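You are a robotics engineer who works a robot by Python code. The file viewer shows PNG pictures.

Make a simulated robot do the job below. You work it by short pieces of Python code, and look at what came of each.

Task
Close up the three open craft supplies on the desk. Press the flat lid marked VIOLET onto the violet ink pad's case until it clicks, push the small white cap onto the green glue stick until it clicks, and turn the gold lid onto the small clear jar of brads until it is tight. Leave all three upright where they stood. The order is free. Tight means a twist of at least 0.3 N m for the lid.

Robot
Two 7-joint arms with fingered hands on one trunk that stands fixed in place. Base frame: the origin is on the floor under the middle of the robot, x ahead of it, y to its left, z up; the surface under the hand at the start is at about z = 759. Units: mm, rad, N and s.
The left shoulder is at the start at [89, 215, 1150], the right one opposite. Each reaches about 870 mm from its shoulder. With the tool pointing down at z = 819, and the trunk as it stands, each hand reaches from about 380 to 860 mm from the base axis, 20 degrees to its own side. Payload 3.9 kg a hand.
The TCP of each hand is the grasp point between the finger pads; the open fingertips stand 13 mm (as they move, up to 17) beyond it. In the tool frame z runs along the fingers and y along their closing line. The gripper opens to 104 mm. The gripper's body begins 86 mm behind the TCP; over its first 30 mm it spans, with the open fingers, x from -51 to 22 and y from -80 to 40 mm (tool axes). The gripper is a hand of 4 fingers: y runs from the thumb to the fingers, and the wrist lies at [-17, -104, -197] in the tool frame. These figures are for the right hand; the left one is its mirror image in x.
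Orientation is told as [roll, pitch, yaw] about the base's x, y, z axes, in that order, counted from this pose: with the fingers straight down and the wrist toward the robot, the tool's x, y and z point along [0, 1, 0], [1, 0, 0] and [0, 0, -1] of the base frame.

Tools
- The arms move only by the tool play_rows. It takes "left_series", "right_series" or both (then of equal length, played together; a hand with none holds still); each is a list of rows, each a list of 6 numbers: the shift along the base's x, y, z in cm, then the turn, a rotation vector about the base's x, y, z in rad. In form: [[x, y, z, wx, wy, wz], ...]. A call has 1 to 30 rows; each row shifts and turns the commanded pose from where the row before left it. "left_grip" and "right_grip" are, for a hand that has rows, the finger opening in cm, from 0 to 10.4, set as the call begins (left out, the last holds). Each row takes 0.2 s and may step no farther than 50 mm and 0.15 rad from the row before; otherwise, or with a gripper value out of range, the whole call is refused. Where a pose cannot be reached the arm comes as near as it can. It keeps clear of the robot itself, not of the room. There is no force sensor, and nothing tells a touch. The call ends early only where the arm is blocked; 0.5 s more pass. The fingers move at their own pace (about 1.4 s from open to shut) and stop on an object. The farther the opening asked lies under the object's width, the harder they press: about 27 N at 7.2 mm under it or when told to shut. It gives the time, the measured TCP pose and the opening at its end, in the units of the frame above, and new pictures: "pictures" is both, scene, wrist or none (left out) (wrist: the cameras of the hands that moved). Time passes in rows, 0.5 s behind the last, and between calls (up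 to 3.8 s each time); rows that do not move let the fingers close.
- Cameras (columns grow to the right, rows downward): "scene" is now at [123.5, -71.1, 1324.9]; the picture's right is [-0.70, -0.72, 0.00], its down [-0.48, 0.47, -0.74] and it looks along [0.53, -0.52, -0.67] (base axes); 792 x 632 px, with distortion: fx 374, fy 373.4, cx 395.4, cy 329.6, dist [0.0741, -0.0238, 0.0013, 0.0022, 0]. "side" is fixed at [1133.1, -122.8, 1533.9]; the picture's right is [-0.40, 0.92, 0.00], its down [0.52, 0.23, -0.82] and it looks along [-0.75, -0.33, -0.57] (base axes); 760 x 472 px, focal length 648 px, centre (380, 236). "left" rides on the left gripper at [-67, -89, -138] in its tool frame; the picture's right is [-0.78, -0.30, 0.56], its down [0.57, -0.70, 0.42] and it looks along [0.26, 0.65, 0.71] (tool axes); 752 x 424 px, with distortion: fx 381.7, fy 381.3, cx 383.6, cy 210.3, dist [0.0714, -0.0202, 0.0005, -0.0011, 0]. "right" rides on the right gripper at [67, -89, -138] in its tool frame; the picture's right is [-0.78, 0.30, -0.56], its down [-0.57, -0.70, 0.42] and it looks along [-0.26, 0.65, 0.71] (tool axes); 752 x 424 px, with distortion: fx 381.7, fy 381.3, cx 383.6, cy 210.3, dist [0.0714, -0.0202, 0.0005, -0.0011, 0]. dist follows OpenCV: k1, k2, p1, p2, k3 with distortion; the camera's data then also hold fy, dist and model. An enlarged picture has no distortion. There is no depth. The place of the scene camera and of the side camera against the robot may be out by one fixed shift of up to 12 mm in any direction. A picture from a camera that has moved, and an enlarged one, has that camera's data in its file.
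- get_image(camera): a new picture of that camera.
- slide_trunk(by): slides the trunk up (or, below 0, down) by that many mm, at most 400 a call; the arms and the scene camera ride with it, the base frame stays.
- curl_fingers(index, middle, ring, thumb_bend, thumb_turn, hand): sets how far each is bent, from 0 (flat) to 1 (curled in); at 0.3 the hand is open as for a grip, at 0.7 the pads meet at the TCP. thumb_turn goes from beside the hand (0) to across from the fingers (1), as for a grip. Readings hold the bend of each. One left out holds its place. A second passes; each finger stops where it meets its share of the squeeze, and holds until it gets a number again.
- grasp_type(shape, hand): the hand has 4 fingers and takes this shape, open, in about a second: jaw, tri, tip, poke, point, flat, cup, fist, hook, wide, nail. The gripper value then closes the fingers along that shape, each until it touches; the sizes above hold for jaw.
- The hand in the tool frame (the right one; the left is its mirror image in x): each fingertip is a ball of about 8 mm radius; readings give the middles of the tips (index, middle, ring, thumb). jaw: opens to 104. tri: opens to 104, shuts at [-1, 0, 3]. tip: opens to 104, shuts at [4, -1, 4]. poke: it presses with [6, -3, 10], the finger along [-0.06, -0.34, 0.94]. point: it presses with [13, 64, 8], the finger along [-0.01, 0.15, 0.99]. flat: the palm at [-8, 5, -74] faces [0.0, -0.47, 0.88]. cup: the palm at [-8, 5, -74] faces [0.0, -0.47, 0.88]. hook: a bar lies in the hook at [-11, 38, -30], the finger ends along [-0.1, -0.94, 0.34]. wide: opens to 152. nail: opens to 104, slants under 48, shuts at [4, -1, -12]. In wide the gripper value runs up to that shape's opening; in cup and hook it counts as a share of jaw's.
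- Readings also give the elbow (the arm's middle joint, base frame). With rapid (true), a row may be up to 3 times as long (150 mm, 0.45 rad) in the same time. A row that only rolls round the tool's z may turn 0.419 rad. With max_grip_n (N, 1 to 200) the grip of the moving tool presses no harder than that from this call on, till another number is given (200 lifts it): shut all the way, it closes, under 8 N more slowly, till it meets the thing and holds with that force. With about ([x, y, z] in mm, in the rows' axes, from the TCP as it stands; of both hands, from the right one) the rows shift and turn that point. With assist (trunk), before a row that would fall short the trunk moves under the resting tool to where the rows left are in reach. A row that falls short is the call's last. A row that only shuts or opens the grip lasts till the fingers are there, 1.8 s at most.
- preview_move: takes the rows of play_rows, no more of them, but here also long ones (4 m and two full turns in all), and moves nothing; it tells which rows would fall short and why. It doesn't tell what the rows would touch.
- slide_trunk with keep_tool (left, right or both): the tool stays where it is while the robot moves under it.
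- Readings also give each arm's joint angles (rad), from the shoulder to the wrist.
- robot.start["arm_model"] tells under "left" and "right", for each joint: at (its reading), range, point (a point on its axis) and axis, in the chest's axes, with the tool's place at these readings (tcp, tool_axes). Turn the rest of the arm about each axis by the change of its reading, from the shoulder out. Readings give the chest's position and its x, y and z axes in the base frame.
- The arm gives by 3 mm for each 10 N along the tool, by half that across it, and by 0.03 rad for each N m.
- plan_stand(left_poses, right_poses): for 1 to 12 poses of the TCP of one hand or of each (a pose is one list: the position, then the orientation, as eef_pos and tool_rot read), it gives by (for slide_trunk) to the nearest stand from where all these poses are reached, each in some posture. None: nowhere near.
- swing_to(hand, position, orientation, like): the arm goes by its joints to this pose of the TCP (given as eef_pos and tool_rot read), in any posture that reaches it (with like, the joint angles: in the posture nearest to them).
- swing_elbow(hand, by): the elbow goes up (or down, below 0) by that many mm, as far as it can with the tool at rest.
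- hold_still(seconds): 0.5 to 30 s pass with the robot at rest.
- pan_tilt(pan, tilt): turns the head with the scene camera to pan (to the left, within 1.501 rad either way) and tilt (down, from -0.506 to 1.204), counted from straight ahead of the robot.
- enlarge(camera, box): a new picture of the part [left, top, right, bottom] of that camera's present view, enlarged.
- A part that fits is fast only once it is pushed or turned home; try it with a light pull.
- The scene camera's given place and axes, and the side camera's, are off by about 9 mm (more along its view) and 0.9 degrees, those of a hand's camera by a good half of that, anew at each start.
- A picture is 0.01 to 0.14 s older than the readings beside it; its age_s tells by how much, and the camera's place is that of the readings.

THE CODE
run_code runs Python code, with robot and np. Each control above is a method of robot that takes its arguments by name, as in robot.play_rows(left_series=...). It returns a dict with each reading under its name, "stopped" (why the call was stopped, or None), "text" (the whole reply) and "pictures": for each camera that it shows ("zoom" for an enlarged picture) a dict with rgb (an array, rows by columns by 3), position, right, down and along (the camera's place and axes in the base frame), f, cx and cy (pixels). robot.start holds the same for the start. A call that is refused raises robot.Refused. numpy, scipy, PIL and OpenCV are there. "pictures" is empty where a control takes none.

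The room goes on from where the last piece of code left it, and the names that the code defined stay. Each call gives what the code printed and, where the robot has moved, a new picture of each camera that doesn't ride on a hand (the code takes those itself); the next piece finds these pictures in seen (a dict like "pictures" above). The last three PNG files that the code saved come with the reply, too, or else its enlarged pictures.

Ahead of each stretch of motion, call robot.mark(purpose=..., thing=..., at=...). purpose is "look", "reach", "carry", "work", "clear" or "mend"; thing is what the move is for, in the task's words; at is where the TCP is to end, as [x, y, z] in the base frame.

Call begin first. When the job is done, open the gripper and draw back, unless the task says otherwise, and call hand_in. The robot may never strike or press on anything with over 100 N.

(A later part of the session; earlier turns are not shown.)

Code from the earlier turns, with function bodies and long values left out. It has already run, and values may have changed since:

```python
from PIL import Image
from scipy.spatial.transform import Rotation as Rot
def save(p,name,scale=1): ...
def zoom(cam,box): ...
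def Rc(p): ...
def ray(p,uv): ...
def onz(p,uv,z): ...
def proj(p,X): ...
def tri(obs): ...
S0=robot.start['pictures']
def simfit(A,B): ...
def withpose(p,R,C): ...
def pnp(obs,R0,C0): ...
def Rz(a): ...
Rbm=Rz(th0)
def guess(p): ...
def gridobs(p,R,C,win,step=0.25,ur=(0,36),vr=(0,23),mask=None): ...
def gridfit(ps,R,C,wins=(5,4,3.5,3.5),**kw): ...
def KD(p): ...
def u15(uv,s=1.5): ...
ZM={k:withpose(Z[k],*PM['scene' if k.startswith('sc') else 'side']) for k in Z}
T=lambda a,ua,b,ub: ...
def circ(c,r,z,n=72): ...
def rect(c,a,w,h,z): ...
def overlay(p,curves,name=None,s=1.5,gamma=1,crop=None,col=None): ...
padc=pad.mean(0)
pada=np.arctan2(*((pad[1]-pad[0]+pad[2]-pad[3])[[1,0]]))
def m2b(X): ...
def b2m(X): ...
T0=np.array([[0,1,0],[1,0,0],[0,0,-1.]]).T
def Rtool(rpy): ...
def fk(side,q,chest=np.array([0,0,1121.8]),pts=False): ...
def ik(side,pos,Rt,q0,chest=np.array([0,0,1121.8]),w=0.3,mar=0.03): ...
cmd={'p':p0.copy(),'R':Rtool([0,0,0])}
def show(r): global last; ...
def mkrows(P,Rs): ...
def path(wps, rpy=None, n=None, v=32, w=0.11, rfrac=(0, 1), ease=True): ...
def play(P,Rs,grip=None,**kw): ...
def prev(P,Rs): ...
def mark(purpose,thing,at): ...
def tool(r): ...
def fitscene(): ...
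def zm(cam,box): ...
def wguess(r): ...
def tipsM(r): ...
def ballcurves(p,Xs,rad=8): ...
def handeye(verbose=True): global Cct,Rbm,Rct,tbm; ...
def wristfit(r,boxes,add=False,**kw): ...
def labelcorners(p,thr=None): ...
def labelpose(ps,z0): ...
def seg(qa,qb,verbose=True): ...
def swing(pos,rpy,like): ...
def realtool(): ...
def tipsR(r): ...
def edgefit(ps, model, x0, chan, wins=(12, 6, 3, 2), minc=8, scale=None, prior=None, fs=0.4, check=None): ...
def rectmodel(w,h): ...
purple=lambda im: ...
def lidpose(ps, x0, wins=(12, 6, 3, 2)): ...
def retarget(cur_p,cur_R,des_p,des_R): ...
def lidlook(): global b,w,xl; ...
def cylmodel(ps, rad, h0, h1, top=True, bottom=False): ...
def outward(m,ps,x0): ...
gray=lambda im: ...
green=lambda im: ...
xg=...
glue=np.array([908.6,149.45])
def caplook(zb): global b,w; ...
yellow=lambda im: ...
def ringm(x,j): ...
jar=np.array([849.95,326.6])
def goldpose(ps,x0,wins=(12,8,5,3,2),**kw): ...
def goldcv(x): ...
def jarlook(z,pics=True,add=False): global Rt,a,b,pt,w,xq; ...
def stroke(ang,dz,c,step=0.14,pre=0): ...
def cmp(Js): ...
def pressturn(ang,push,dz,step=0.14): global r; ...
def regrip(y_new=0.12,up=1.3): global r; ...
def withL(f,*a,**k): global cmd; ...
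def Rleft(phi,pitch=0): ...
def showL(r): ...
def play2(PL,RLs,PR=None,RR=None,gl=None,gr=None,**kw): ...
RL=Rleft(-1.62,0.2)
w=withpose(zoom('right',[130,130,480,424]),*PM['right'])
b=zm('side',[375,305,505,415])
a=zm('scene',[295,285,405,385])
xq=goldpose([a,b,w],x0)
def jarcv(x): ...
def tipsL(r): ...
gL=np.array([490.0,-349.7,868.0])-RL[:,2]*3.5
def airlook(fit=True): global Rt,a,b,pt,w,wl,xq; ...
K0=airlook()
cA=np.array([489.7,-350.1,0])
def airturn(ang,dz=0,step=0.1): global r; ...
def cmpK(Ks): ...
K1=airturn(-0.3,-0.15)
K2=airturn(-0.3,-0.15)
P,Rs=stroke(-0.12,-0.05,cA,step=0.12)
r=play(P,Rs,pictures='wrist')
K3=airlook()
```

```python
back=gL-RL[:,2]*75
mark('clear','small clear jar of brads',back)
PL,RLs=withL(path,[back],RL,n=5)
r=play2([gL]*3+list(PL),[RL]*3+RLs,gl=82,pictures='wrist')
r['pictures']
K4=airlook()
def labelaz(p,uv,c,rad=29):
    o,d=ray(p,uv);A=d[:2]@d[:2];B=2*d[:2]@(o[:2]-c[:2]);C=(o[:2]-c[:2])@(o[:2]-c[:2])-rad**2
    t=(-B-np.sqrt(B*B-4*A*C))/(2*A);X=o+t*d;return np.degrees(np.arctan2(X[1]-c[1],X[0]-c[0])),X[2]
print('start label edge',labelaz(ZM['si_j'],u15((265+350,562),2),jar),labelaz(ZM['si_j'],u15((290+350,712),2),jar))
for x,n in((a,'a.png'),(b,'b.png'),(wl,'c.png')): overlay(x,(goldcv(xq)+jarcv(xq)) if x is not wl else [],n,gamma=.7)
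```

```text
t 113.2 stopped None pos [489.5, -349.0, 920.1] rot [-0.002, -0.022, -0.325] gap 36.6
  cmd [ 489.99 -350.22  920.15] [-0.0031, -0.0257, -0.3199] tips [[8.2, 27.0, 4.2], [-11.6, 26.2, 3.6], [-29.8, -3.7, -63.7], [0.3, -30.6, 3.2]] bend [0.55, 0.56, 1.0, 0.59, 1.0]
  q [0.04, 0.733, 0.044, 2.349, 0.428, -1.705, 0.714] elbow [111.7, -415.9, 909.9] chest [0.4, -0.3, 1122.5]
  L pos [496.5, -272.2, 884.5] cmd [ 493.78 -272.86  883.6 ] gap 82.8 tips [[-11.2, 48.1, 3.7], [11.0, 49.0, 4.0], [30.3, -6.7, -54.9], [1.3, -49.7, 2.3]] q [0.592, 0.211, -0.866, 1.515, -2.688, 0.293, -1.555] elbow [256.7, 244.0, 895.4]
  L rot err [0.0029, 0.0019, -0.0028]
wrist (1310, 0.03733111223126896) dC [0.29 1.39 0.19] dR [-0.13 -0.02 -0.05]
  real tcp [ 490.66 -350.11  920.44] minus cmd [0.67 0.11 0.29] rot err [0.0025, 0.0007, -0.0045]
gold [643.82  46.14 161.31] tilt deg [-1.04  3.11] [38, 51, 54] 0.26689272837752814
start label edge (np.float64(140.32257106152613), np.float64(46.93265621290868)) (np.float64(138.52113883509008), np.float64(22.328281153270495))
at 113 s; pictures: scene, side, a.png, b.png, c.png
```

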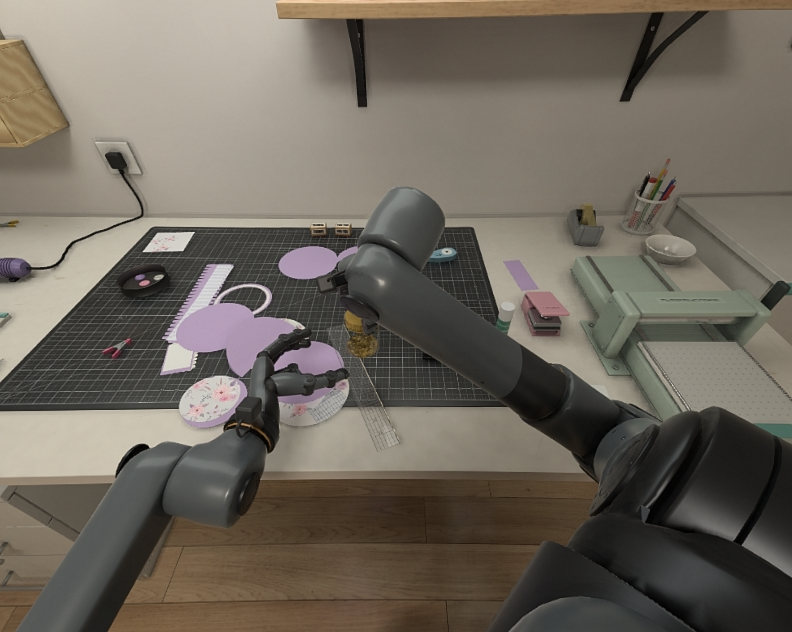

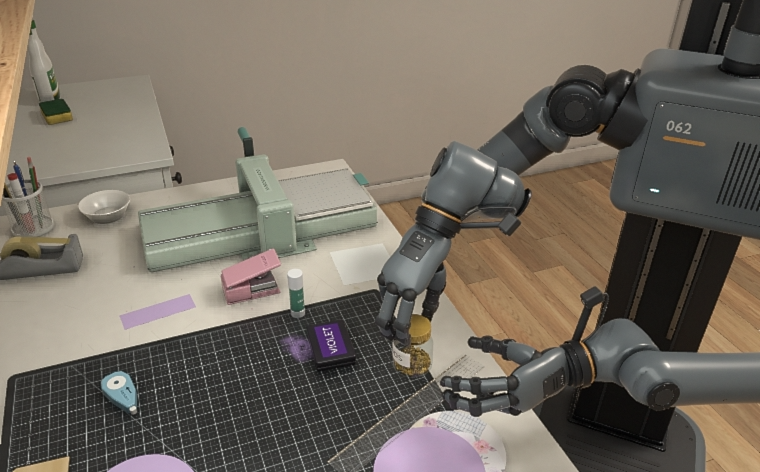

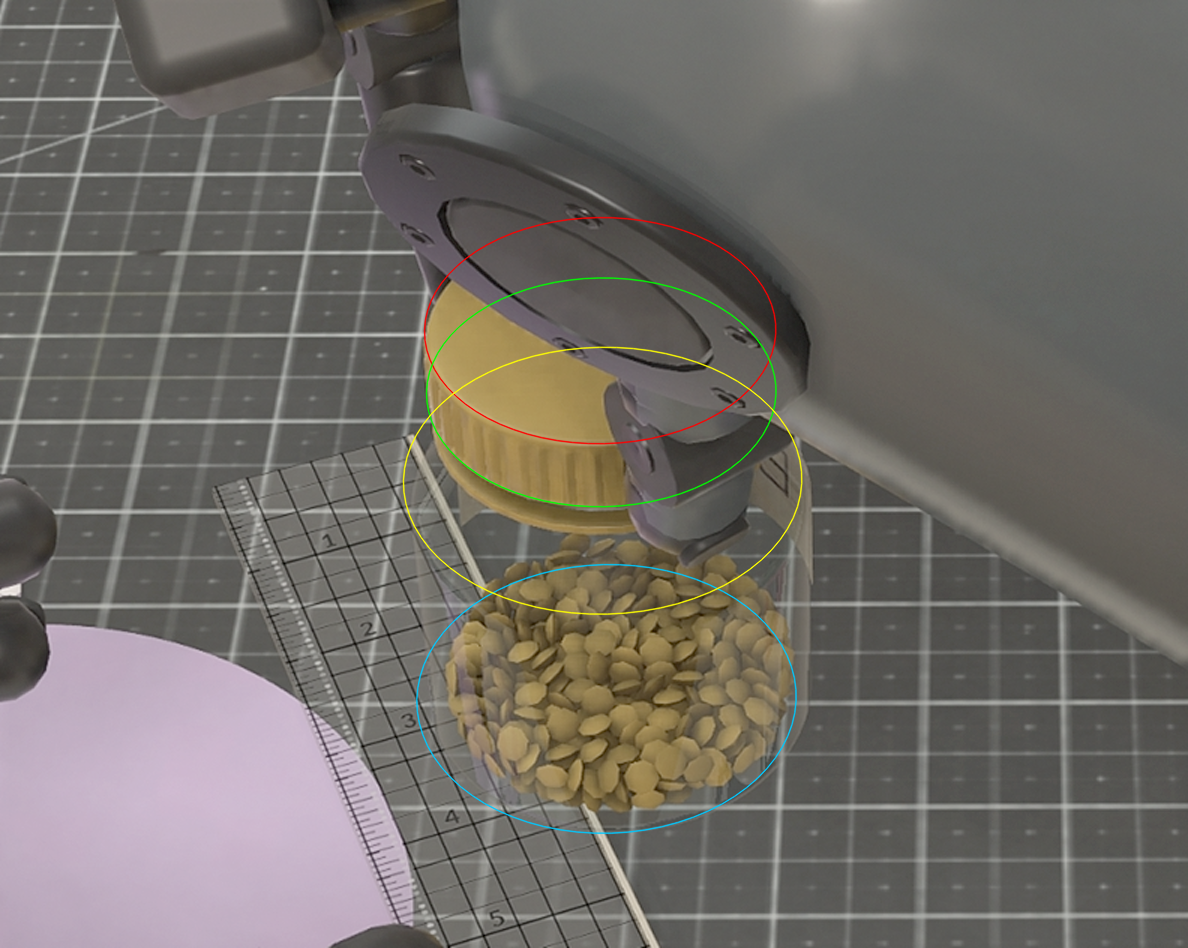

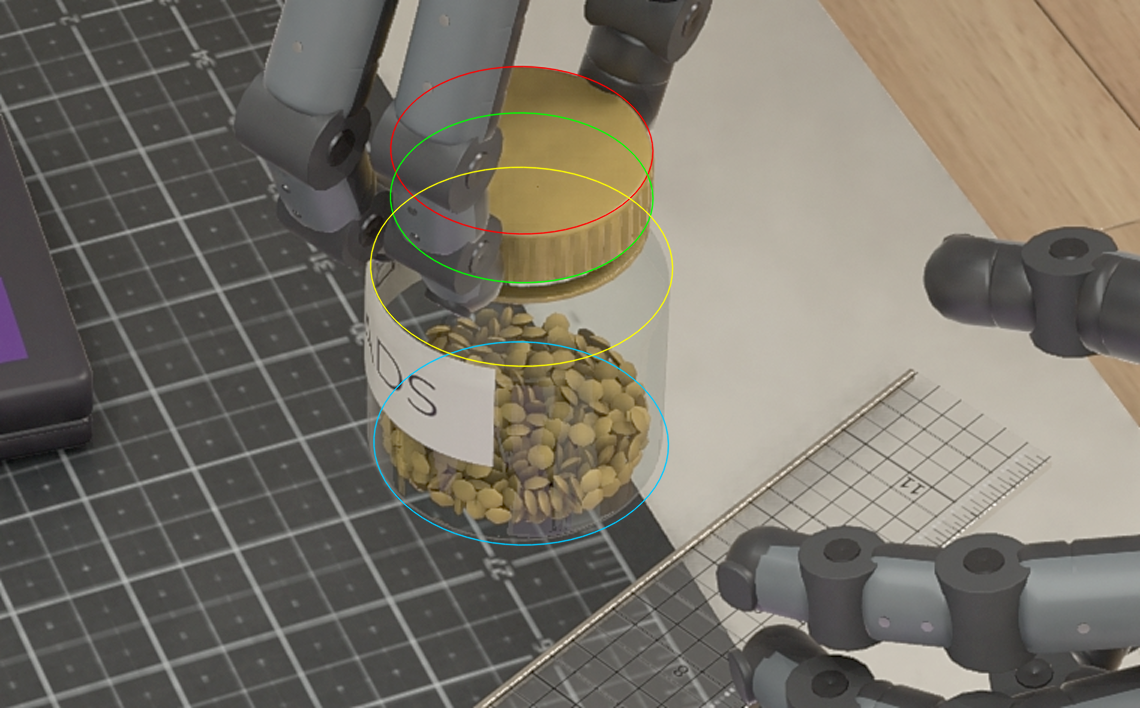

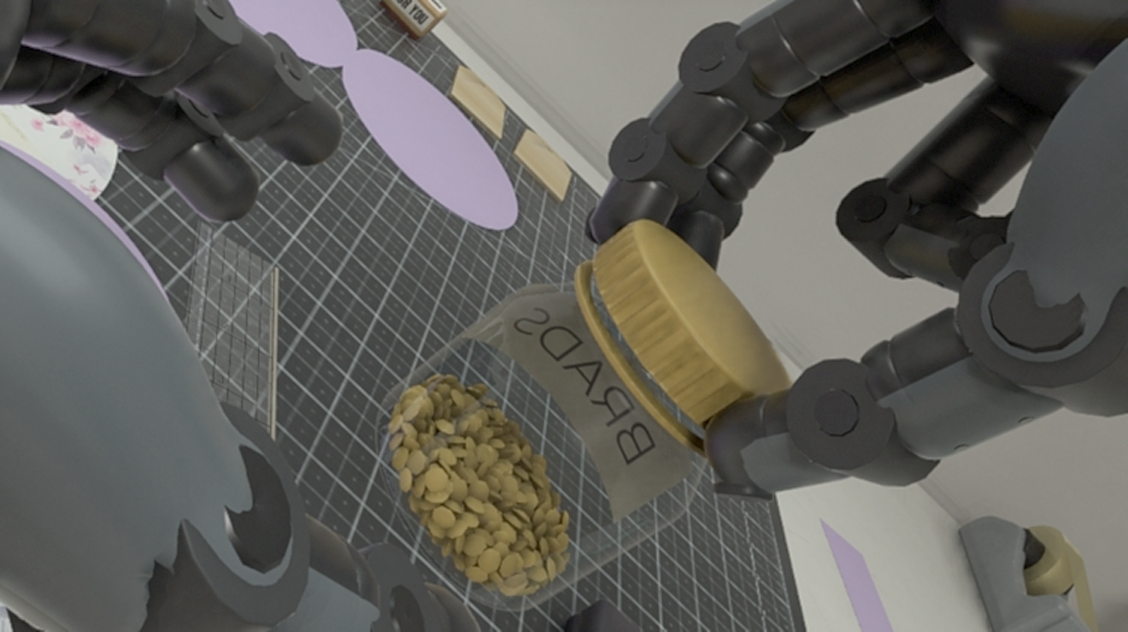

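```python
cj=np.array([642.6,45.6])
az=labelaz(b,u15((495,368)),cj);print(az,labelaz(b,u15((492,466)),cj))
dyaw=np.radians(139.5-az[0]);print(dyaw)
Rcur=Rot.from_rotvec(np.radians([-0.5,1.8,0])).as_matrix()
tg,Rg=retarget(xq[:3],Rcur,[jar[0],jar[1],76+4.5],Rz(dyaw))
print(tg,Rot.from_matrix(Rg@T0.T).as_euler('xyz'))
p=cmd['p'].copy();mark('carry','small clear jar of brads',tg-[0,0,4.5])
P,Rs=path([p*.45+tg*.55+[0,0,32],tg+[0,0,38],tg],Rg,n=16,rfrac=(0,.85));prev(P,Rs)
r=play(P,Rs,pictures='wrist')
jarlook(80.5,pics=False)
for x,n in((a,'a.png'),(b,'b.png'),(w,'c.png')): overlay(x,goldcv(xq)+[circ(jar,28.8,7.5),circ(jar,28.8,52.5)],n,gamma=.7)
```

```text
(np.float64(146.60171033503133), np.float64(132.99996733223634)) (np.float64(147.3833069631227), np.float64(107.6071115279492))
-0.12394822786920627
[ 541.97 -694.42  839.54] [-0.04 -0.02 -0.44]
every row is in reach
t 117.5 stopped None pos [540.4, -693.8, 840.3] rot [-0.034, -0.028, -0.443] gap 35.0
  cmd [ 541.97 -694.42  839.54] [-0.0351, -0.0194, -0.4432] tips [[8.2, 27.0, 4.2], [-11.6, 26.2, 3.6], [-29.8, -3.7, -63.7], [0.3, -30.6, 3.2]] bend [0.56, 0.56, 1.0, 0.6, 1.0]
  q [0.241, 0.927, 0.302, 1.243, 0.705, -1.143, 0.059] elbow [156.4, -454.2, 966.6] chest [0.4, -0.5, 1122.5]
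wrist (1168, 0.02741261543736004) dC [ 0.3   1.41 -0.05] dR [ 0.11  0.08 -0.06]
  real tcp [ 540.88 -694.85  840.  ] minus cmd [-1.08 -0.43  0.45] rot err [-0.0009, -0.007, -0.001]
gold [851.56 325.81  80.71] tilt deg [-0.11  0.6 ] [54, 64, 53] 0.47582814091565956
at 118 s; pictures: scene, side, a.png, b.png, c.png
```

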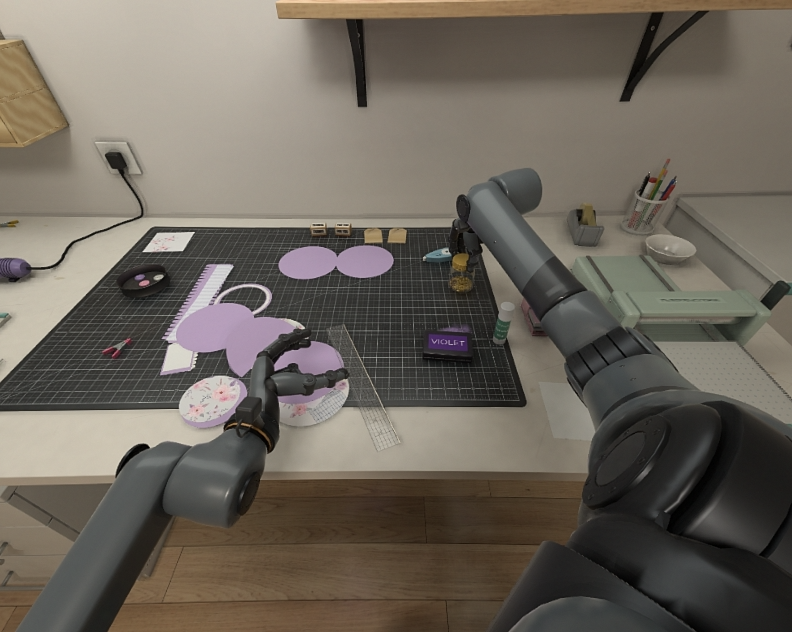

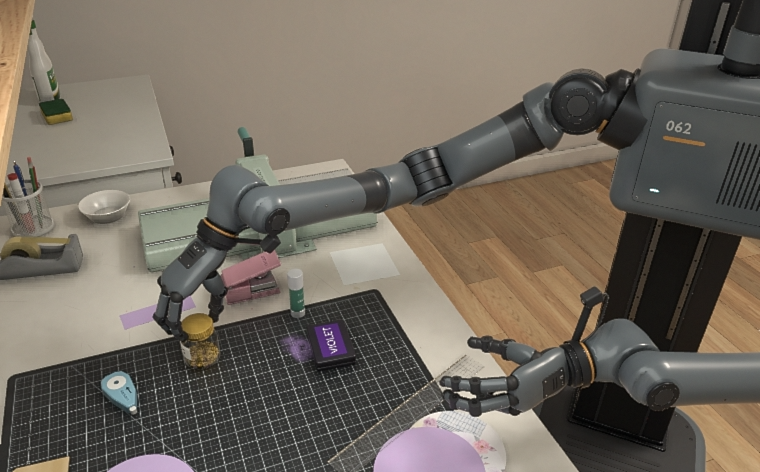

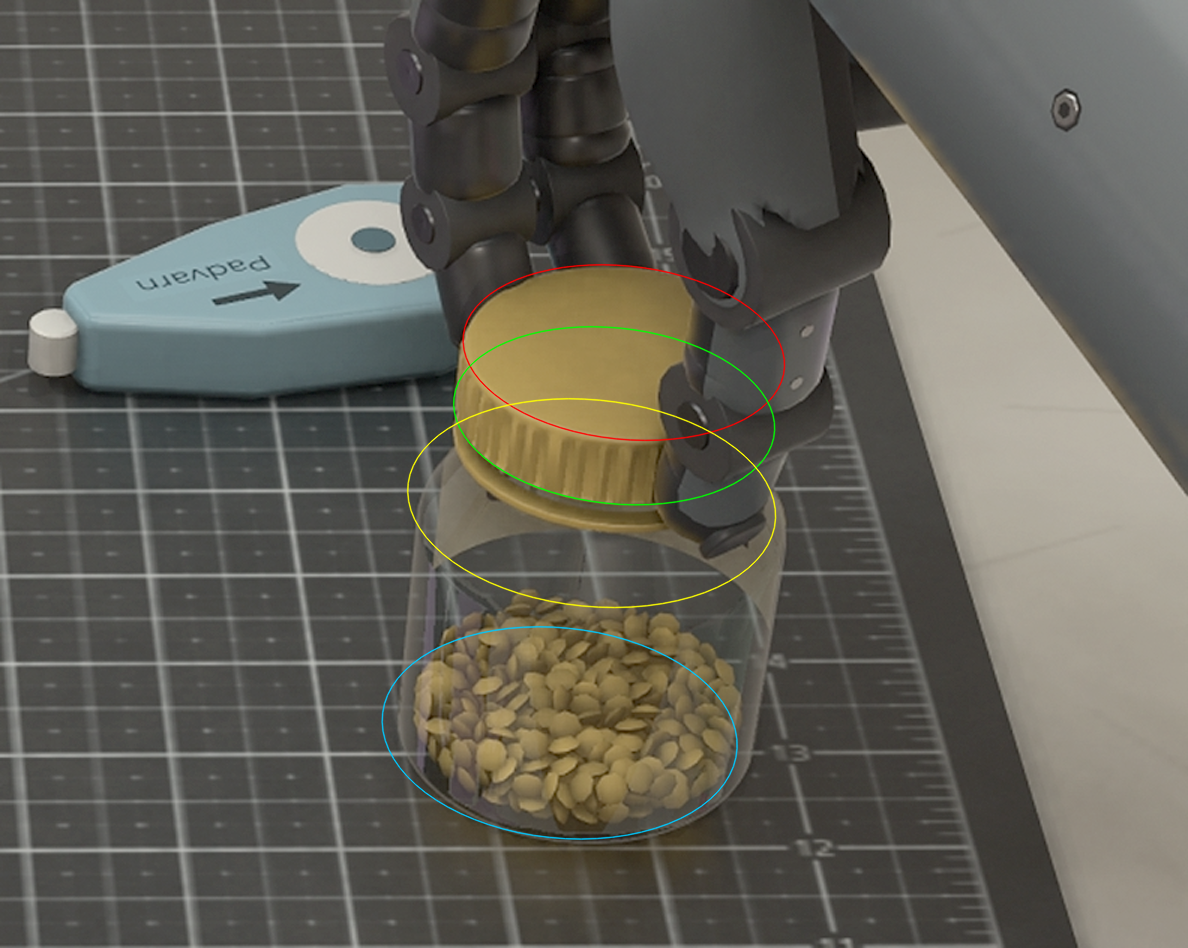

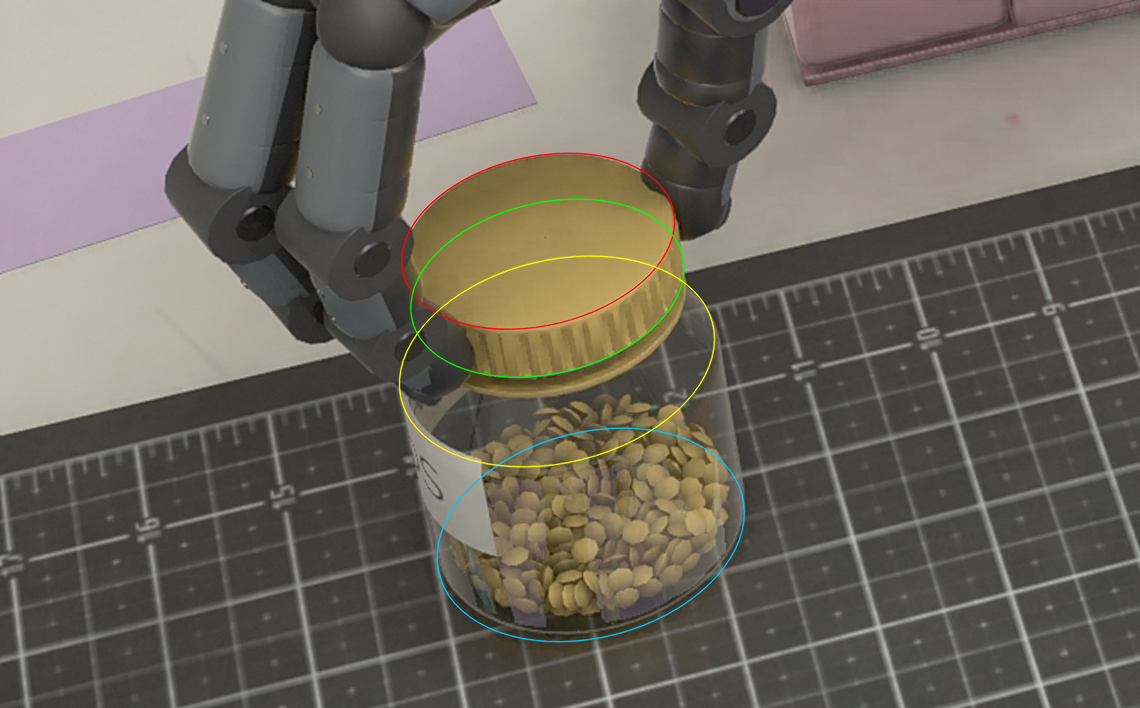

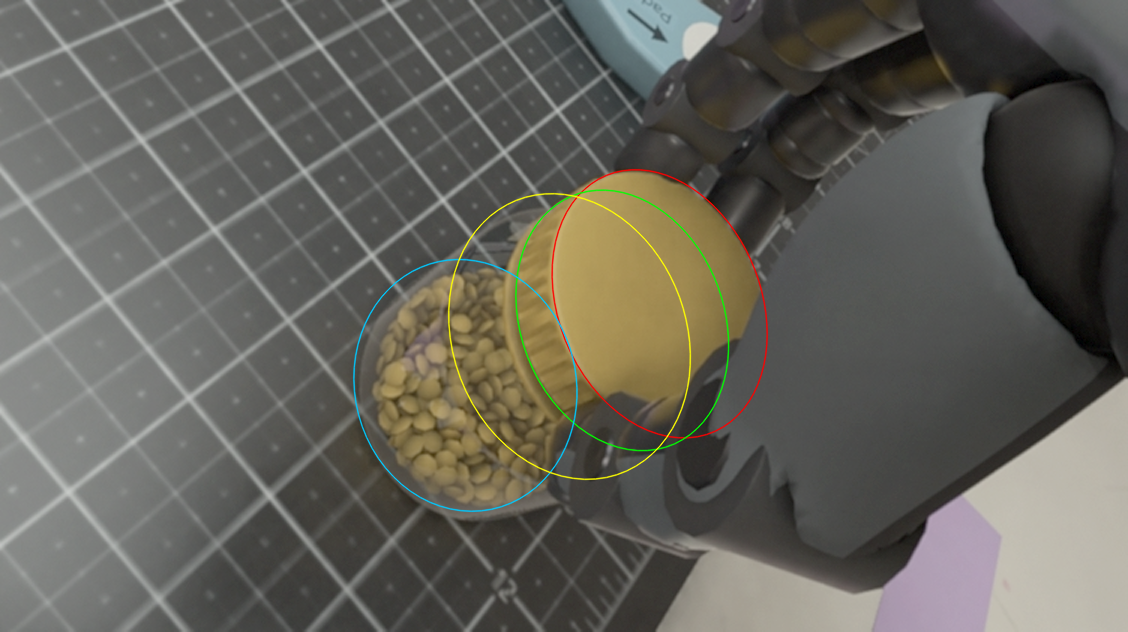

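```python
p=cmd['p'].copy();tg=p+Rbm@np.array([-2.2,0.5,-5.4]);Rg=cmd['R']
r=play([p*.5+tg*.5,p*.15+tg*.85,tg],[Rg]*3)
end=tg+[-45,35,105]
mark('clear','small clear jar of brads',end)
P,Rs=path([tg+[0,0,70],end],n=6)
r=play([tg]*3+list(P),[Rg]*3+Rs,grip=104,pictures='wrist')
print(fitscene())
a=zm('scene',[392,245,540,410]);b=zm('side',[160,260,400,400])
save(a,'a.png',1.5);save(b,'b.png',2);save(r['pictures']['right'],'c.png',1.5)
```

```text
t 118.4 stopped None pos [543.3, -694.8, 836.9] rot [-0.034, -0.028, -0.443] gap 34.9
  cmd [ 543.88 -693.22  834.14] [-0.0351, -0.0194, -0.4432] tips [[8.2, 27.0, 4.2], [-10.9, 24.5, 2.8], [-29.8, -3.7, -63.7], [0.5, -29.4, 2.8]] bend [0.56, 0.57, 1.0, 0.6, 1.0]
  q [0.25, 0.922, 0.291, 1.229, 0.7, -1.133, 0.058] elbow [156.5, -454.3, 967.6] chest [0.2, -0.3, 1122.5]
t 122.0 stopped None pos [498.0, -658.7, 937.2] rot [-0.032, -0.022, -0.446] gap 103.0
  cmd [ 498.88 -658.22  939.14] [-0.0351, -0.0194, -0.4432] tips [[11.7, 57.2, 2.8], [-11.0, 60.7, 4.6], [-30.2, -6.8, -53.6], [0.7, -60.9, 1.8]] bend [0.31, 0.3, 0.95, 0.3, 0.98]
  q [0.093, 0.986, 0.475, 1.607, 0.759, -1.419, 0.178] elbow [118.3, -469.5, 979.7] chest [-0.0, -0.5, 1121.7]
(array([ 700.77, -396.01,  546.81]), (5727, 0.020267738090063686))
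at 122 s; pictures: scene, side, a.png, b.png, c.png
```

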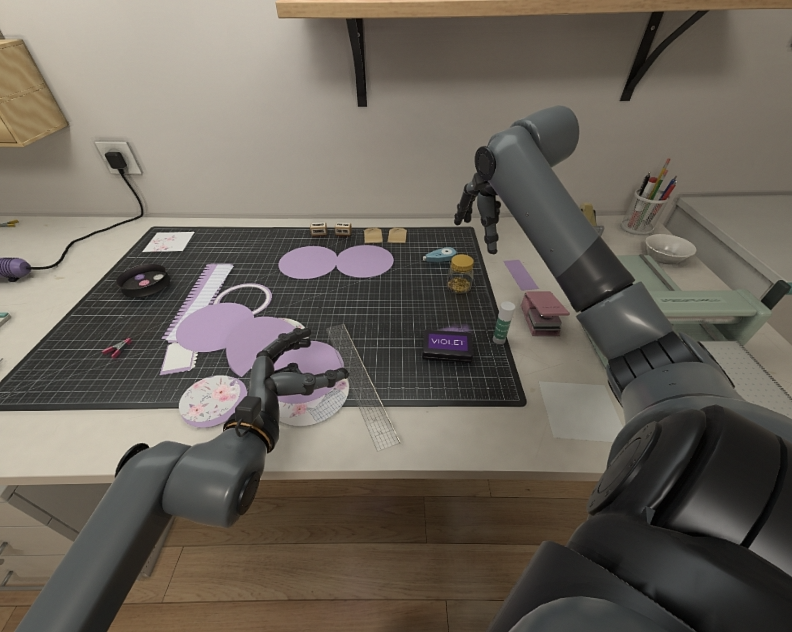

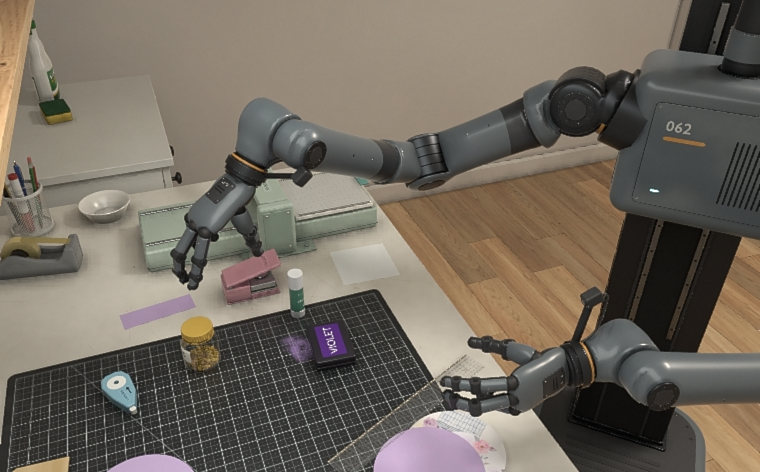

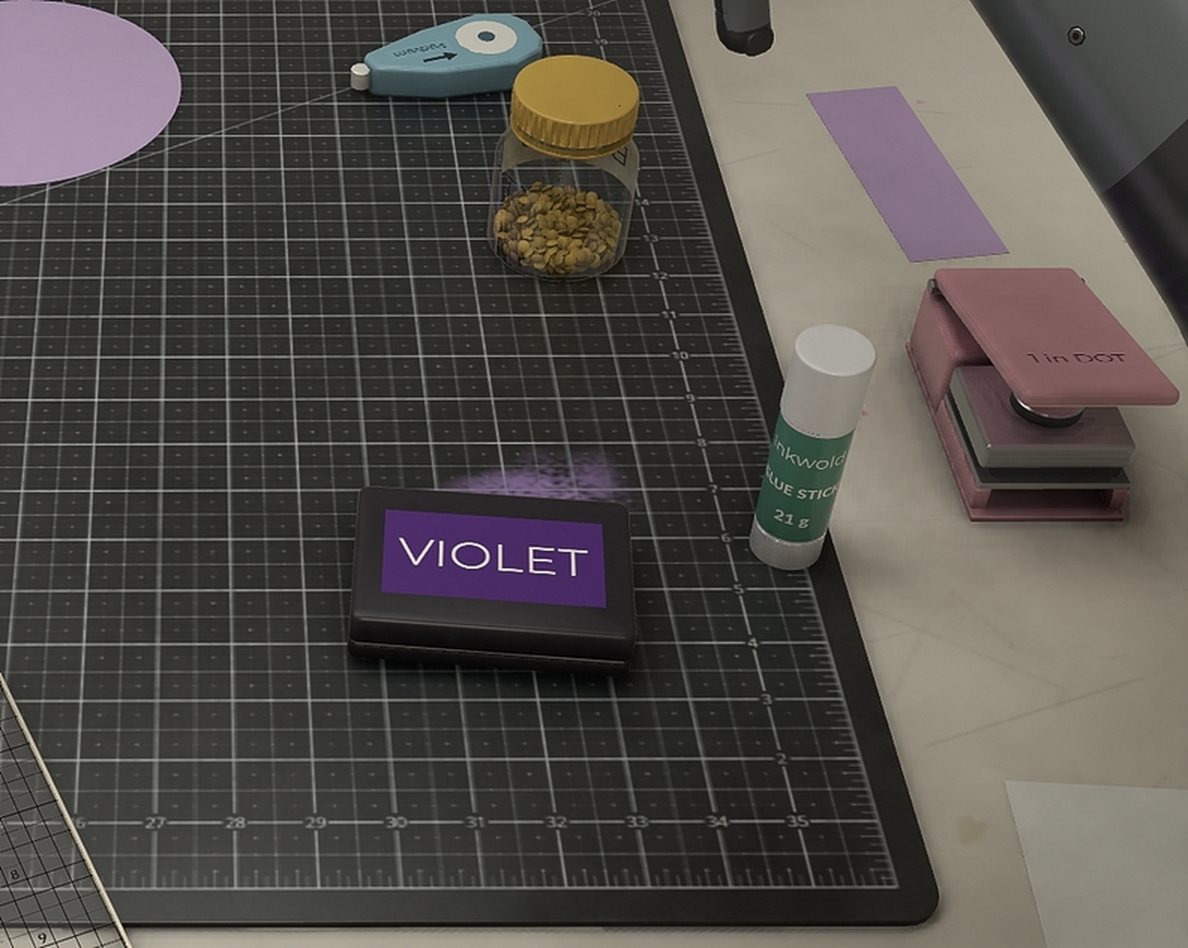

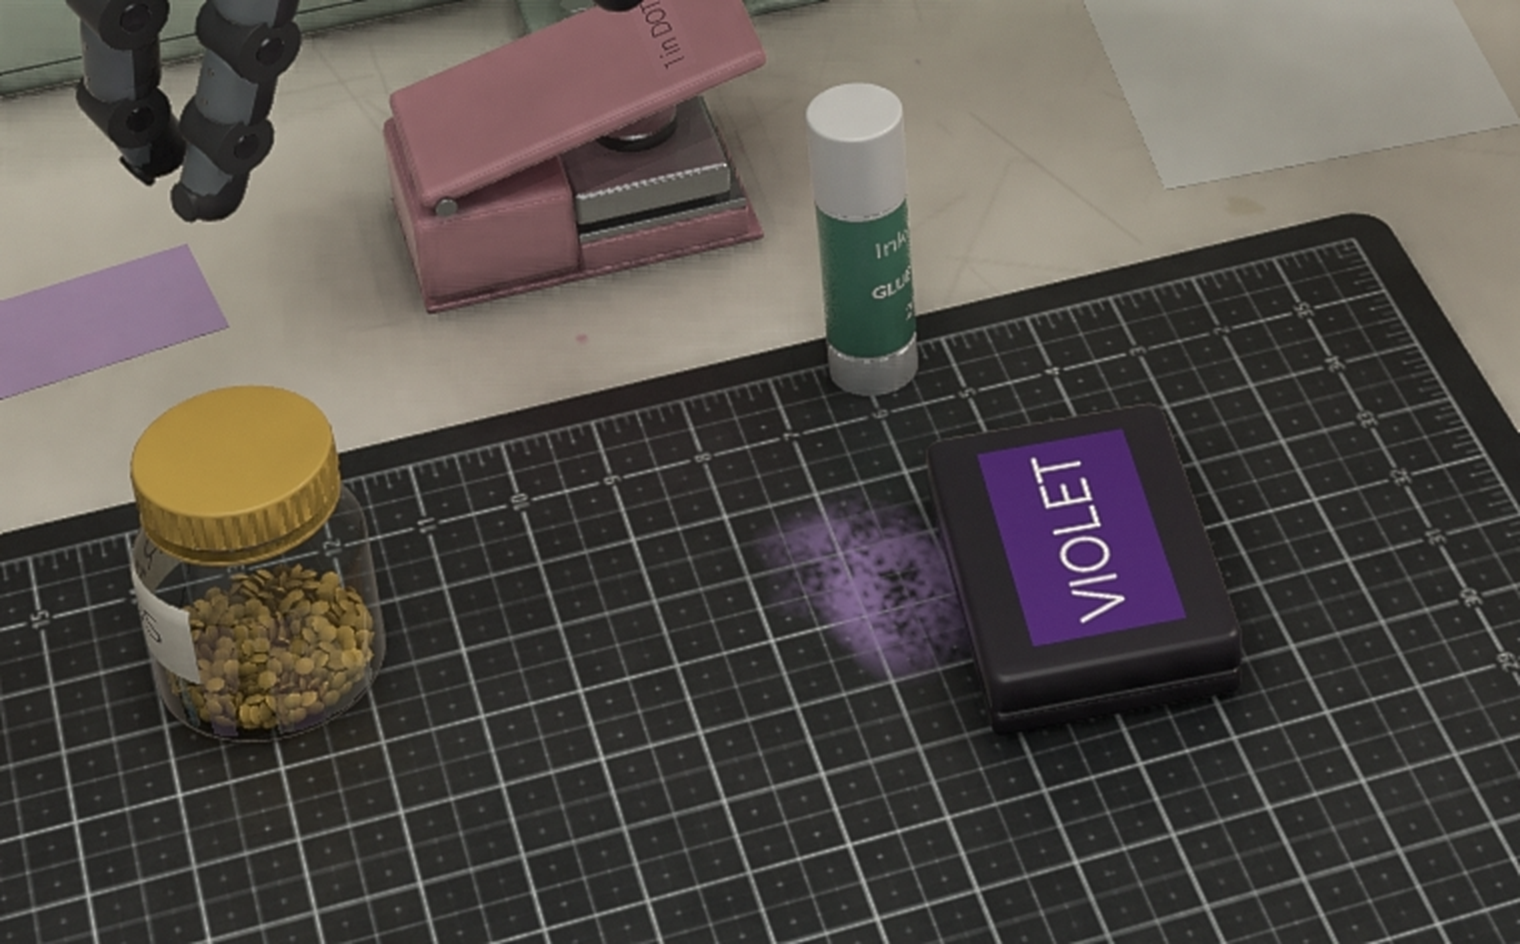

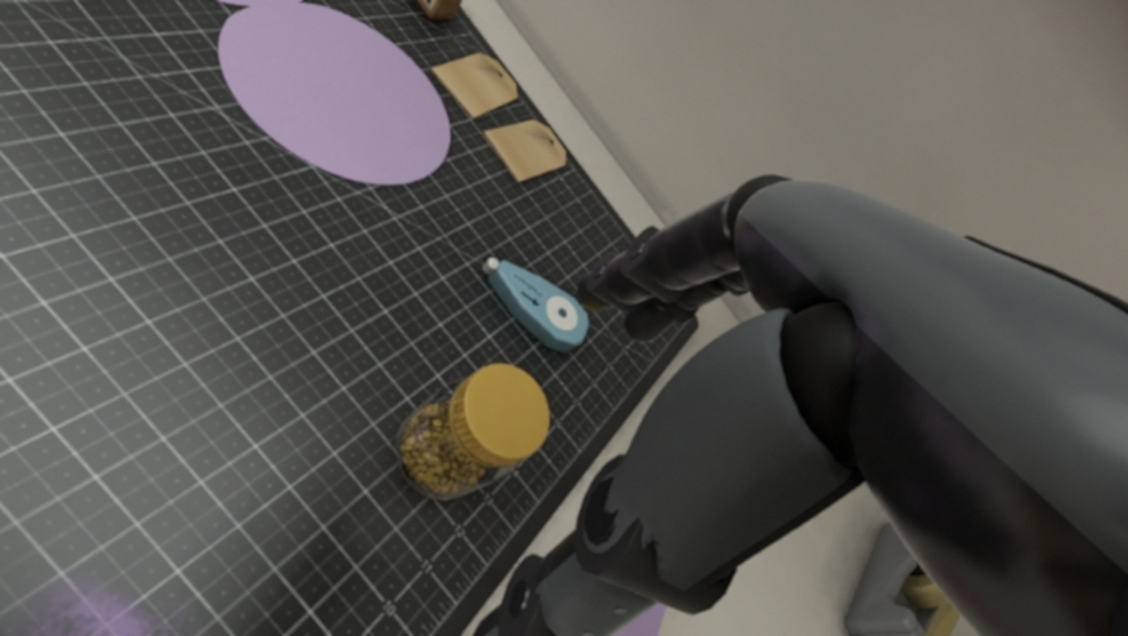

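```python
a=zm('scene',[422,235,502,300]);b=zm('side',[150,295,250,378])
xf=goldpose([a,b],[jar[0],jar[1],76,0,0],wins=(8,5,3,2));print('jar moved',np.linalg.norm(xf[:2]-jar))
a2=zm('scene',[405,300,537,405]);b2=zm('side',[262,260,402,375])
xl=lidpose([a2,b2],np.r_[padc[0],padc[1],21,0,0,pada]);print('pad moved',np.linalg.norm(xl[:2]-padc[:2]))
ps=[a2,b2];x0=[glue[0],glue[1],60,0,0,12.5]
xg2,n,e=edgefit(ps,outward(cylmodel(ps,12.4,-42,0,top=False),ps,x0),x0,green,wins=(8,5,3,2),scale=[1,1,1,.01,.01,1],prior=lambda x:np.r_[x[3:5]*1e3,x[2]-60]);print('glue moved',np.linalg.norm(xg2[:2]-xg[:2]))
now=robot.get_image(camera='scene')['pictures']['scene']['rgb']
Image.fromarray(np.vstack([S0['scene']['rgb'][150:480],now[150:480]])).resize((1386,1155),Image.LANCZOS).save('a.png')
```

```text
gold [849.07 326.55  76.4 ] tilt deg [-0.25  0.87] [107, 96] 0.4454919612386815
jar moved 0.8852757086275873
lid [800.64 121.79  21.37] deg [ 0.02 -0.14 -5.81] [120, 120] 0.24331015162686281
pad moved 1.2958398606698147
glue moved 1.082977780011495
at 122 s; pictures: a.png
```

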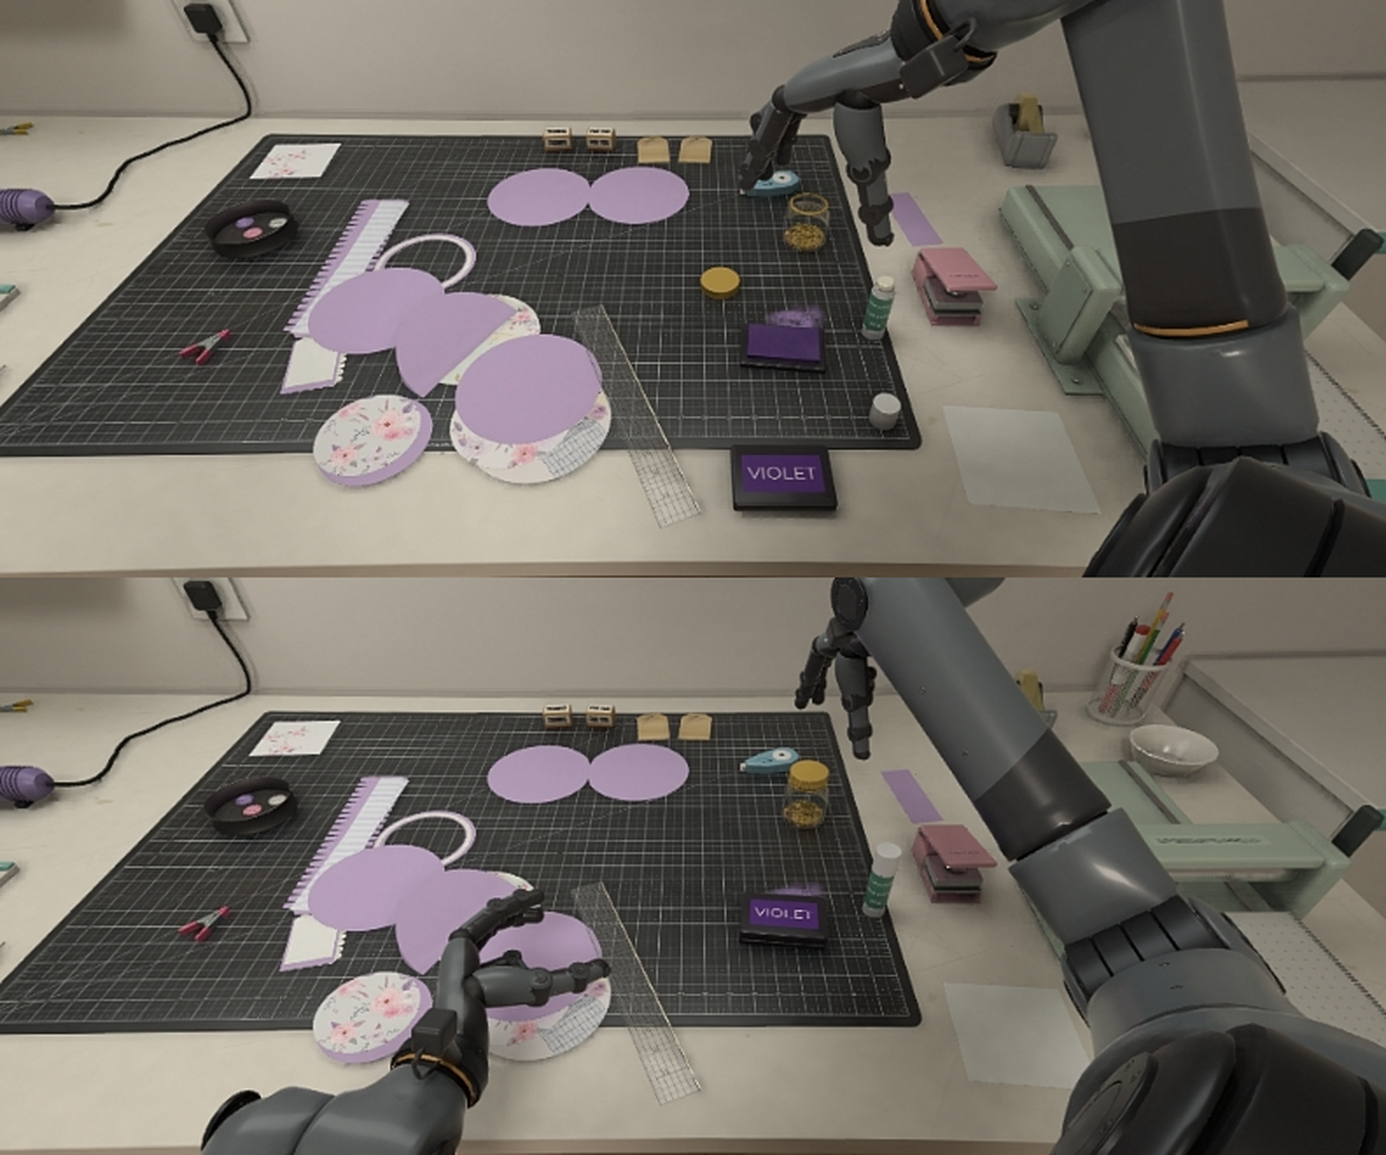

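Request:
hand_in()

```text
Handed in.
```

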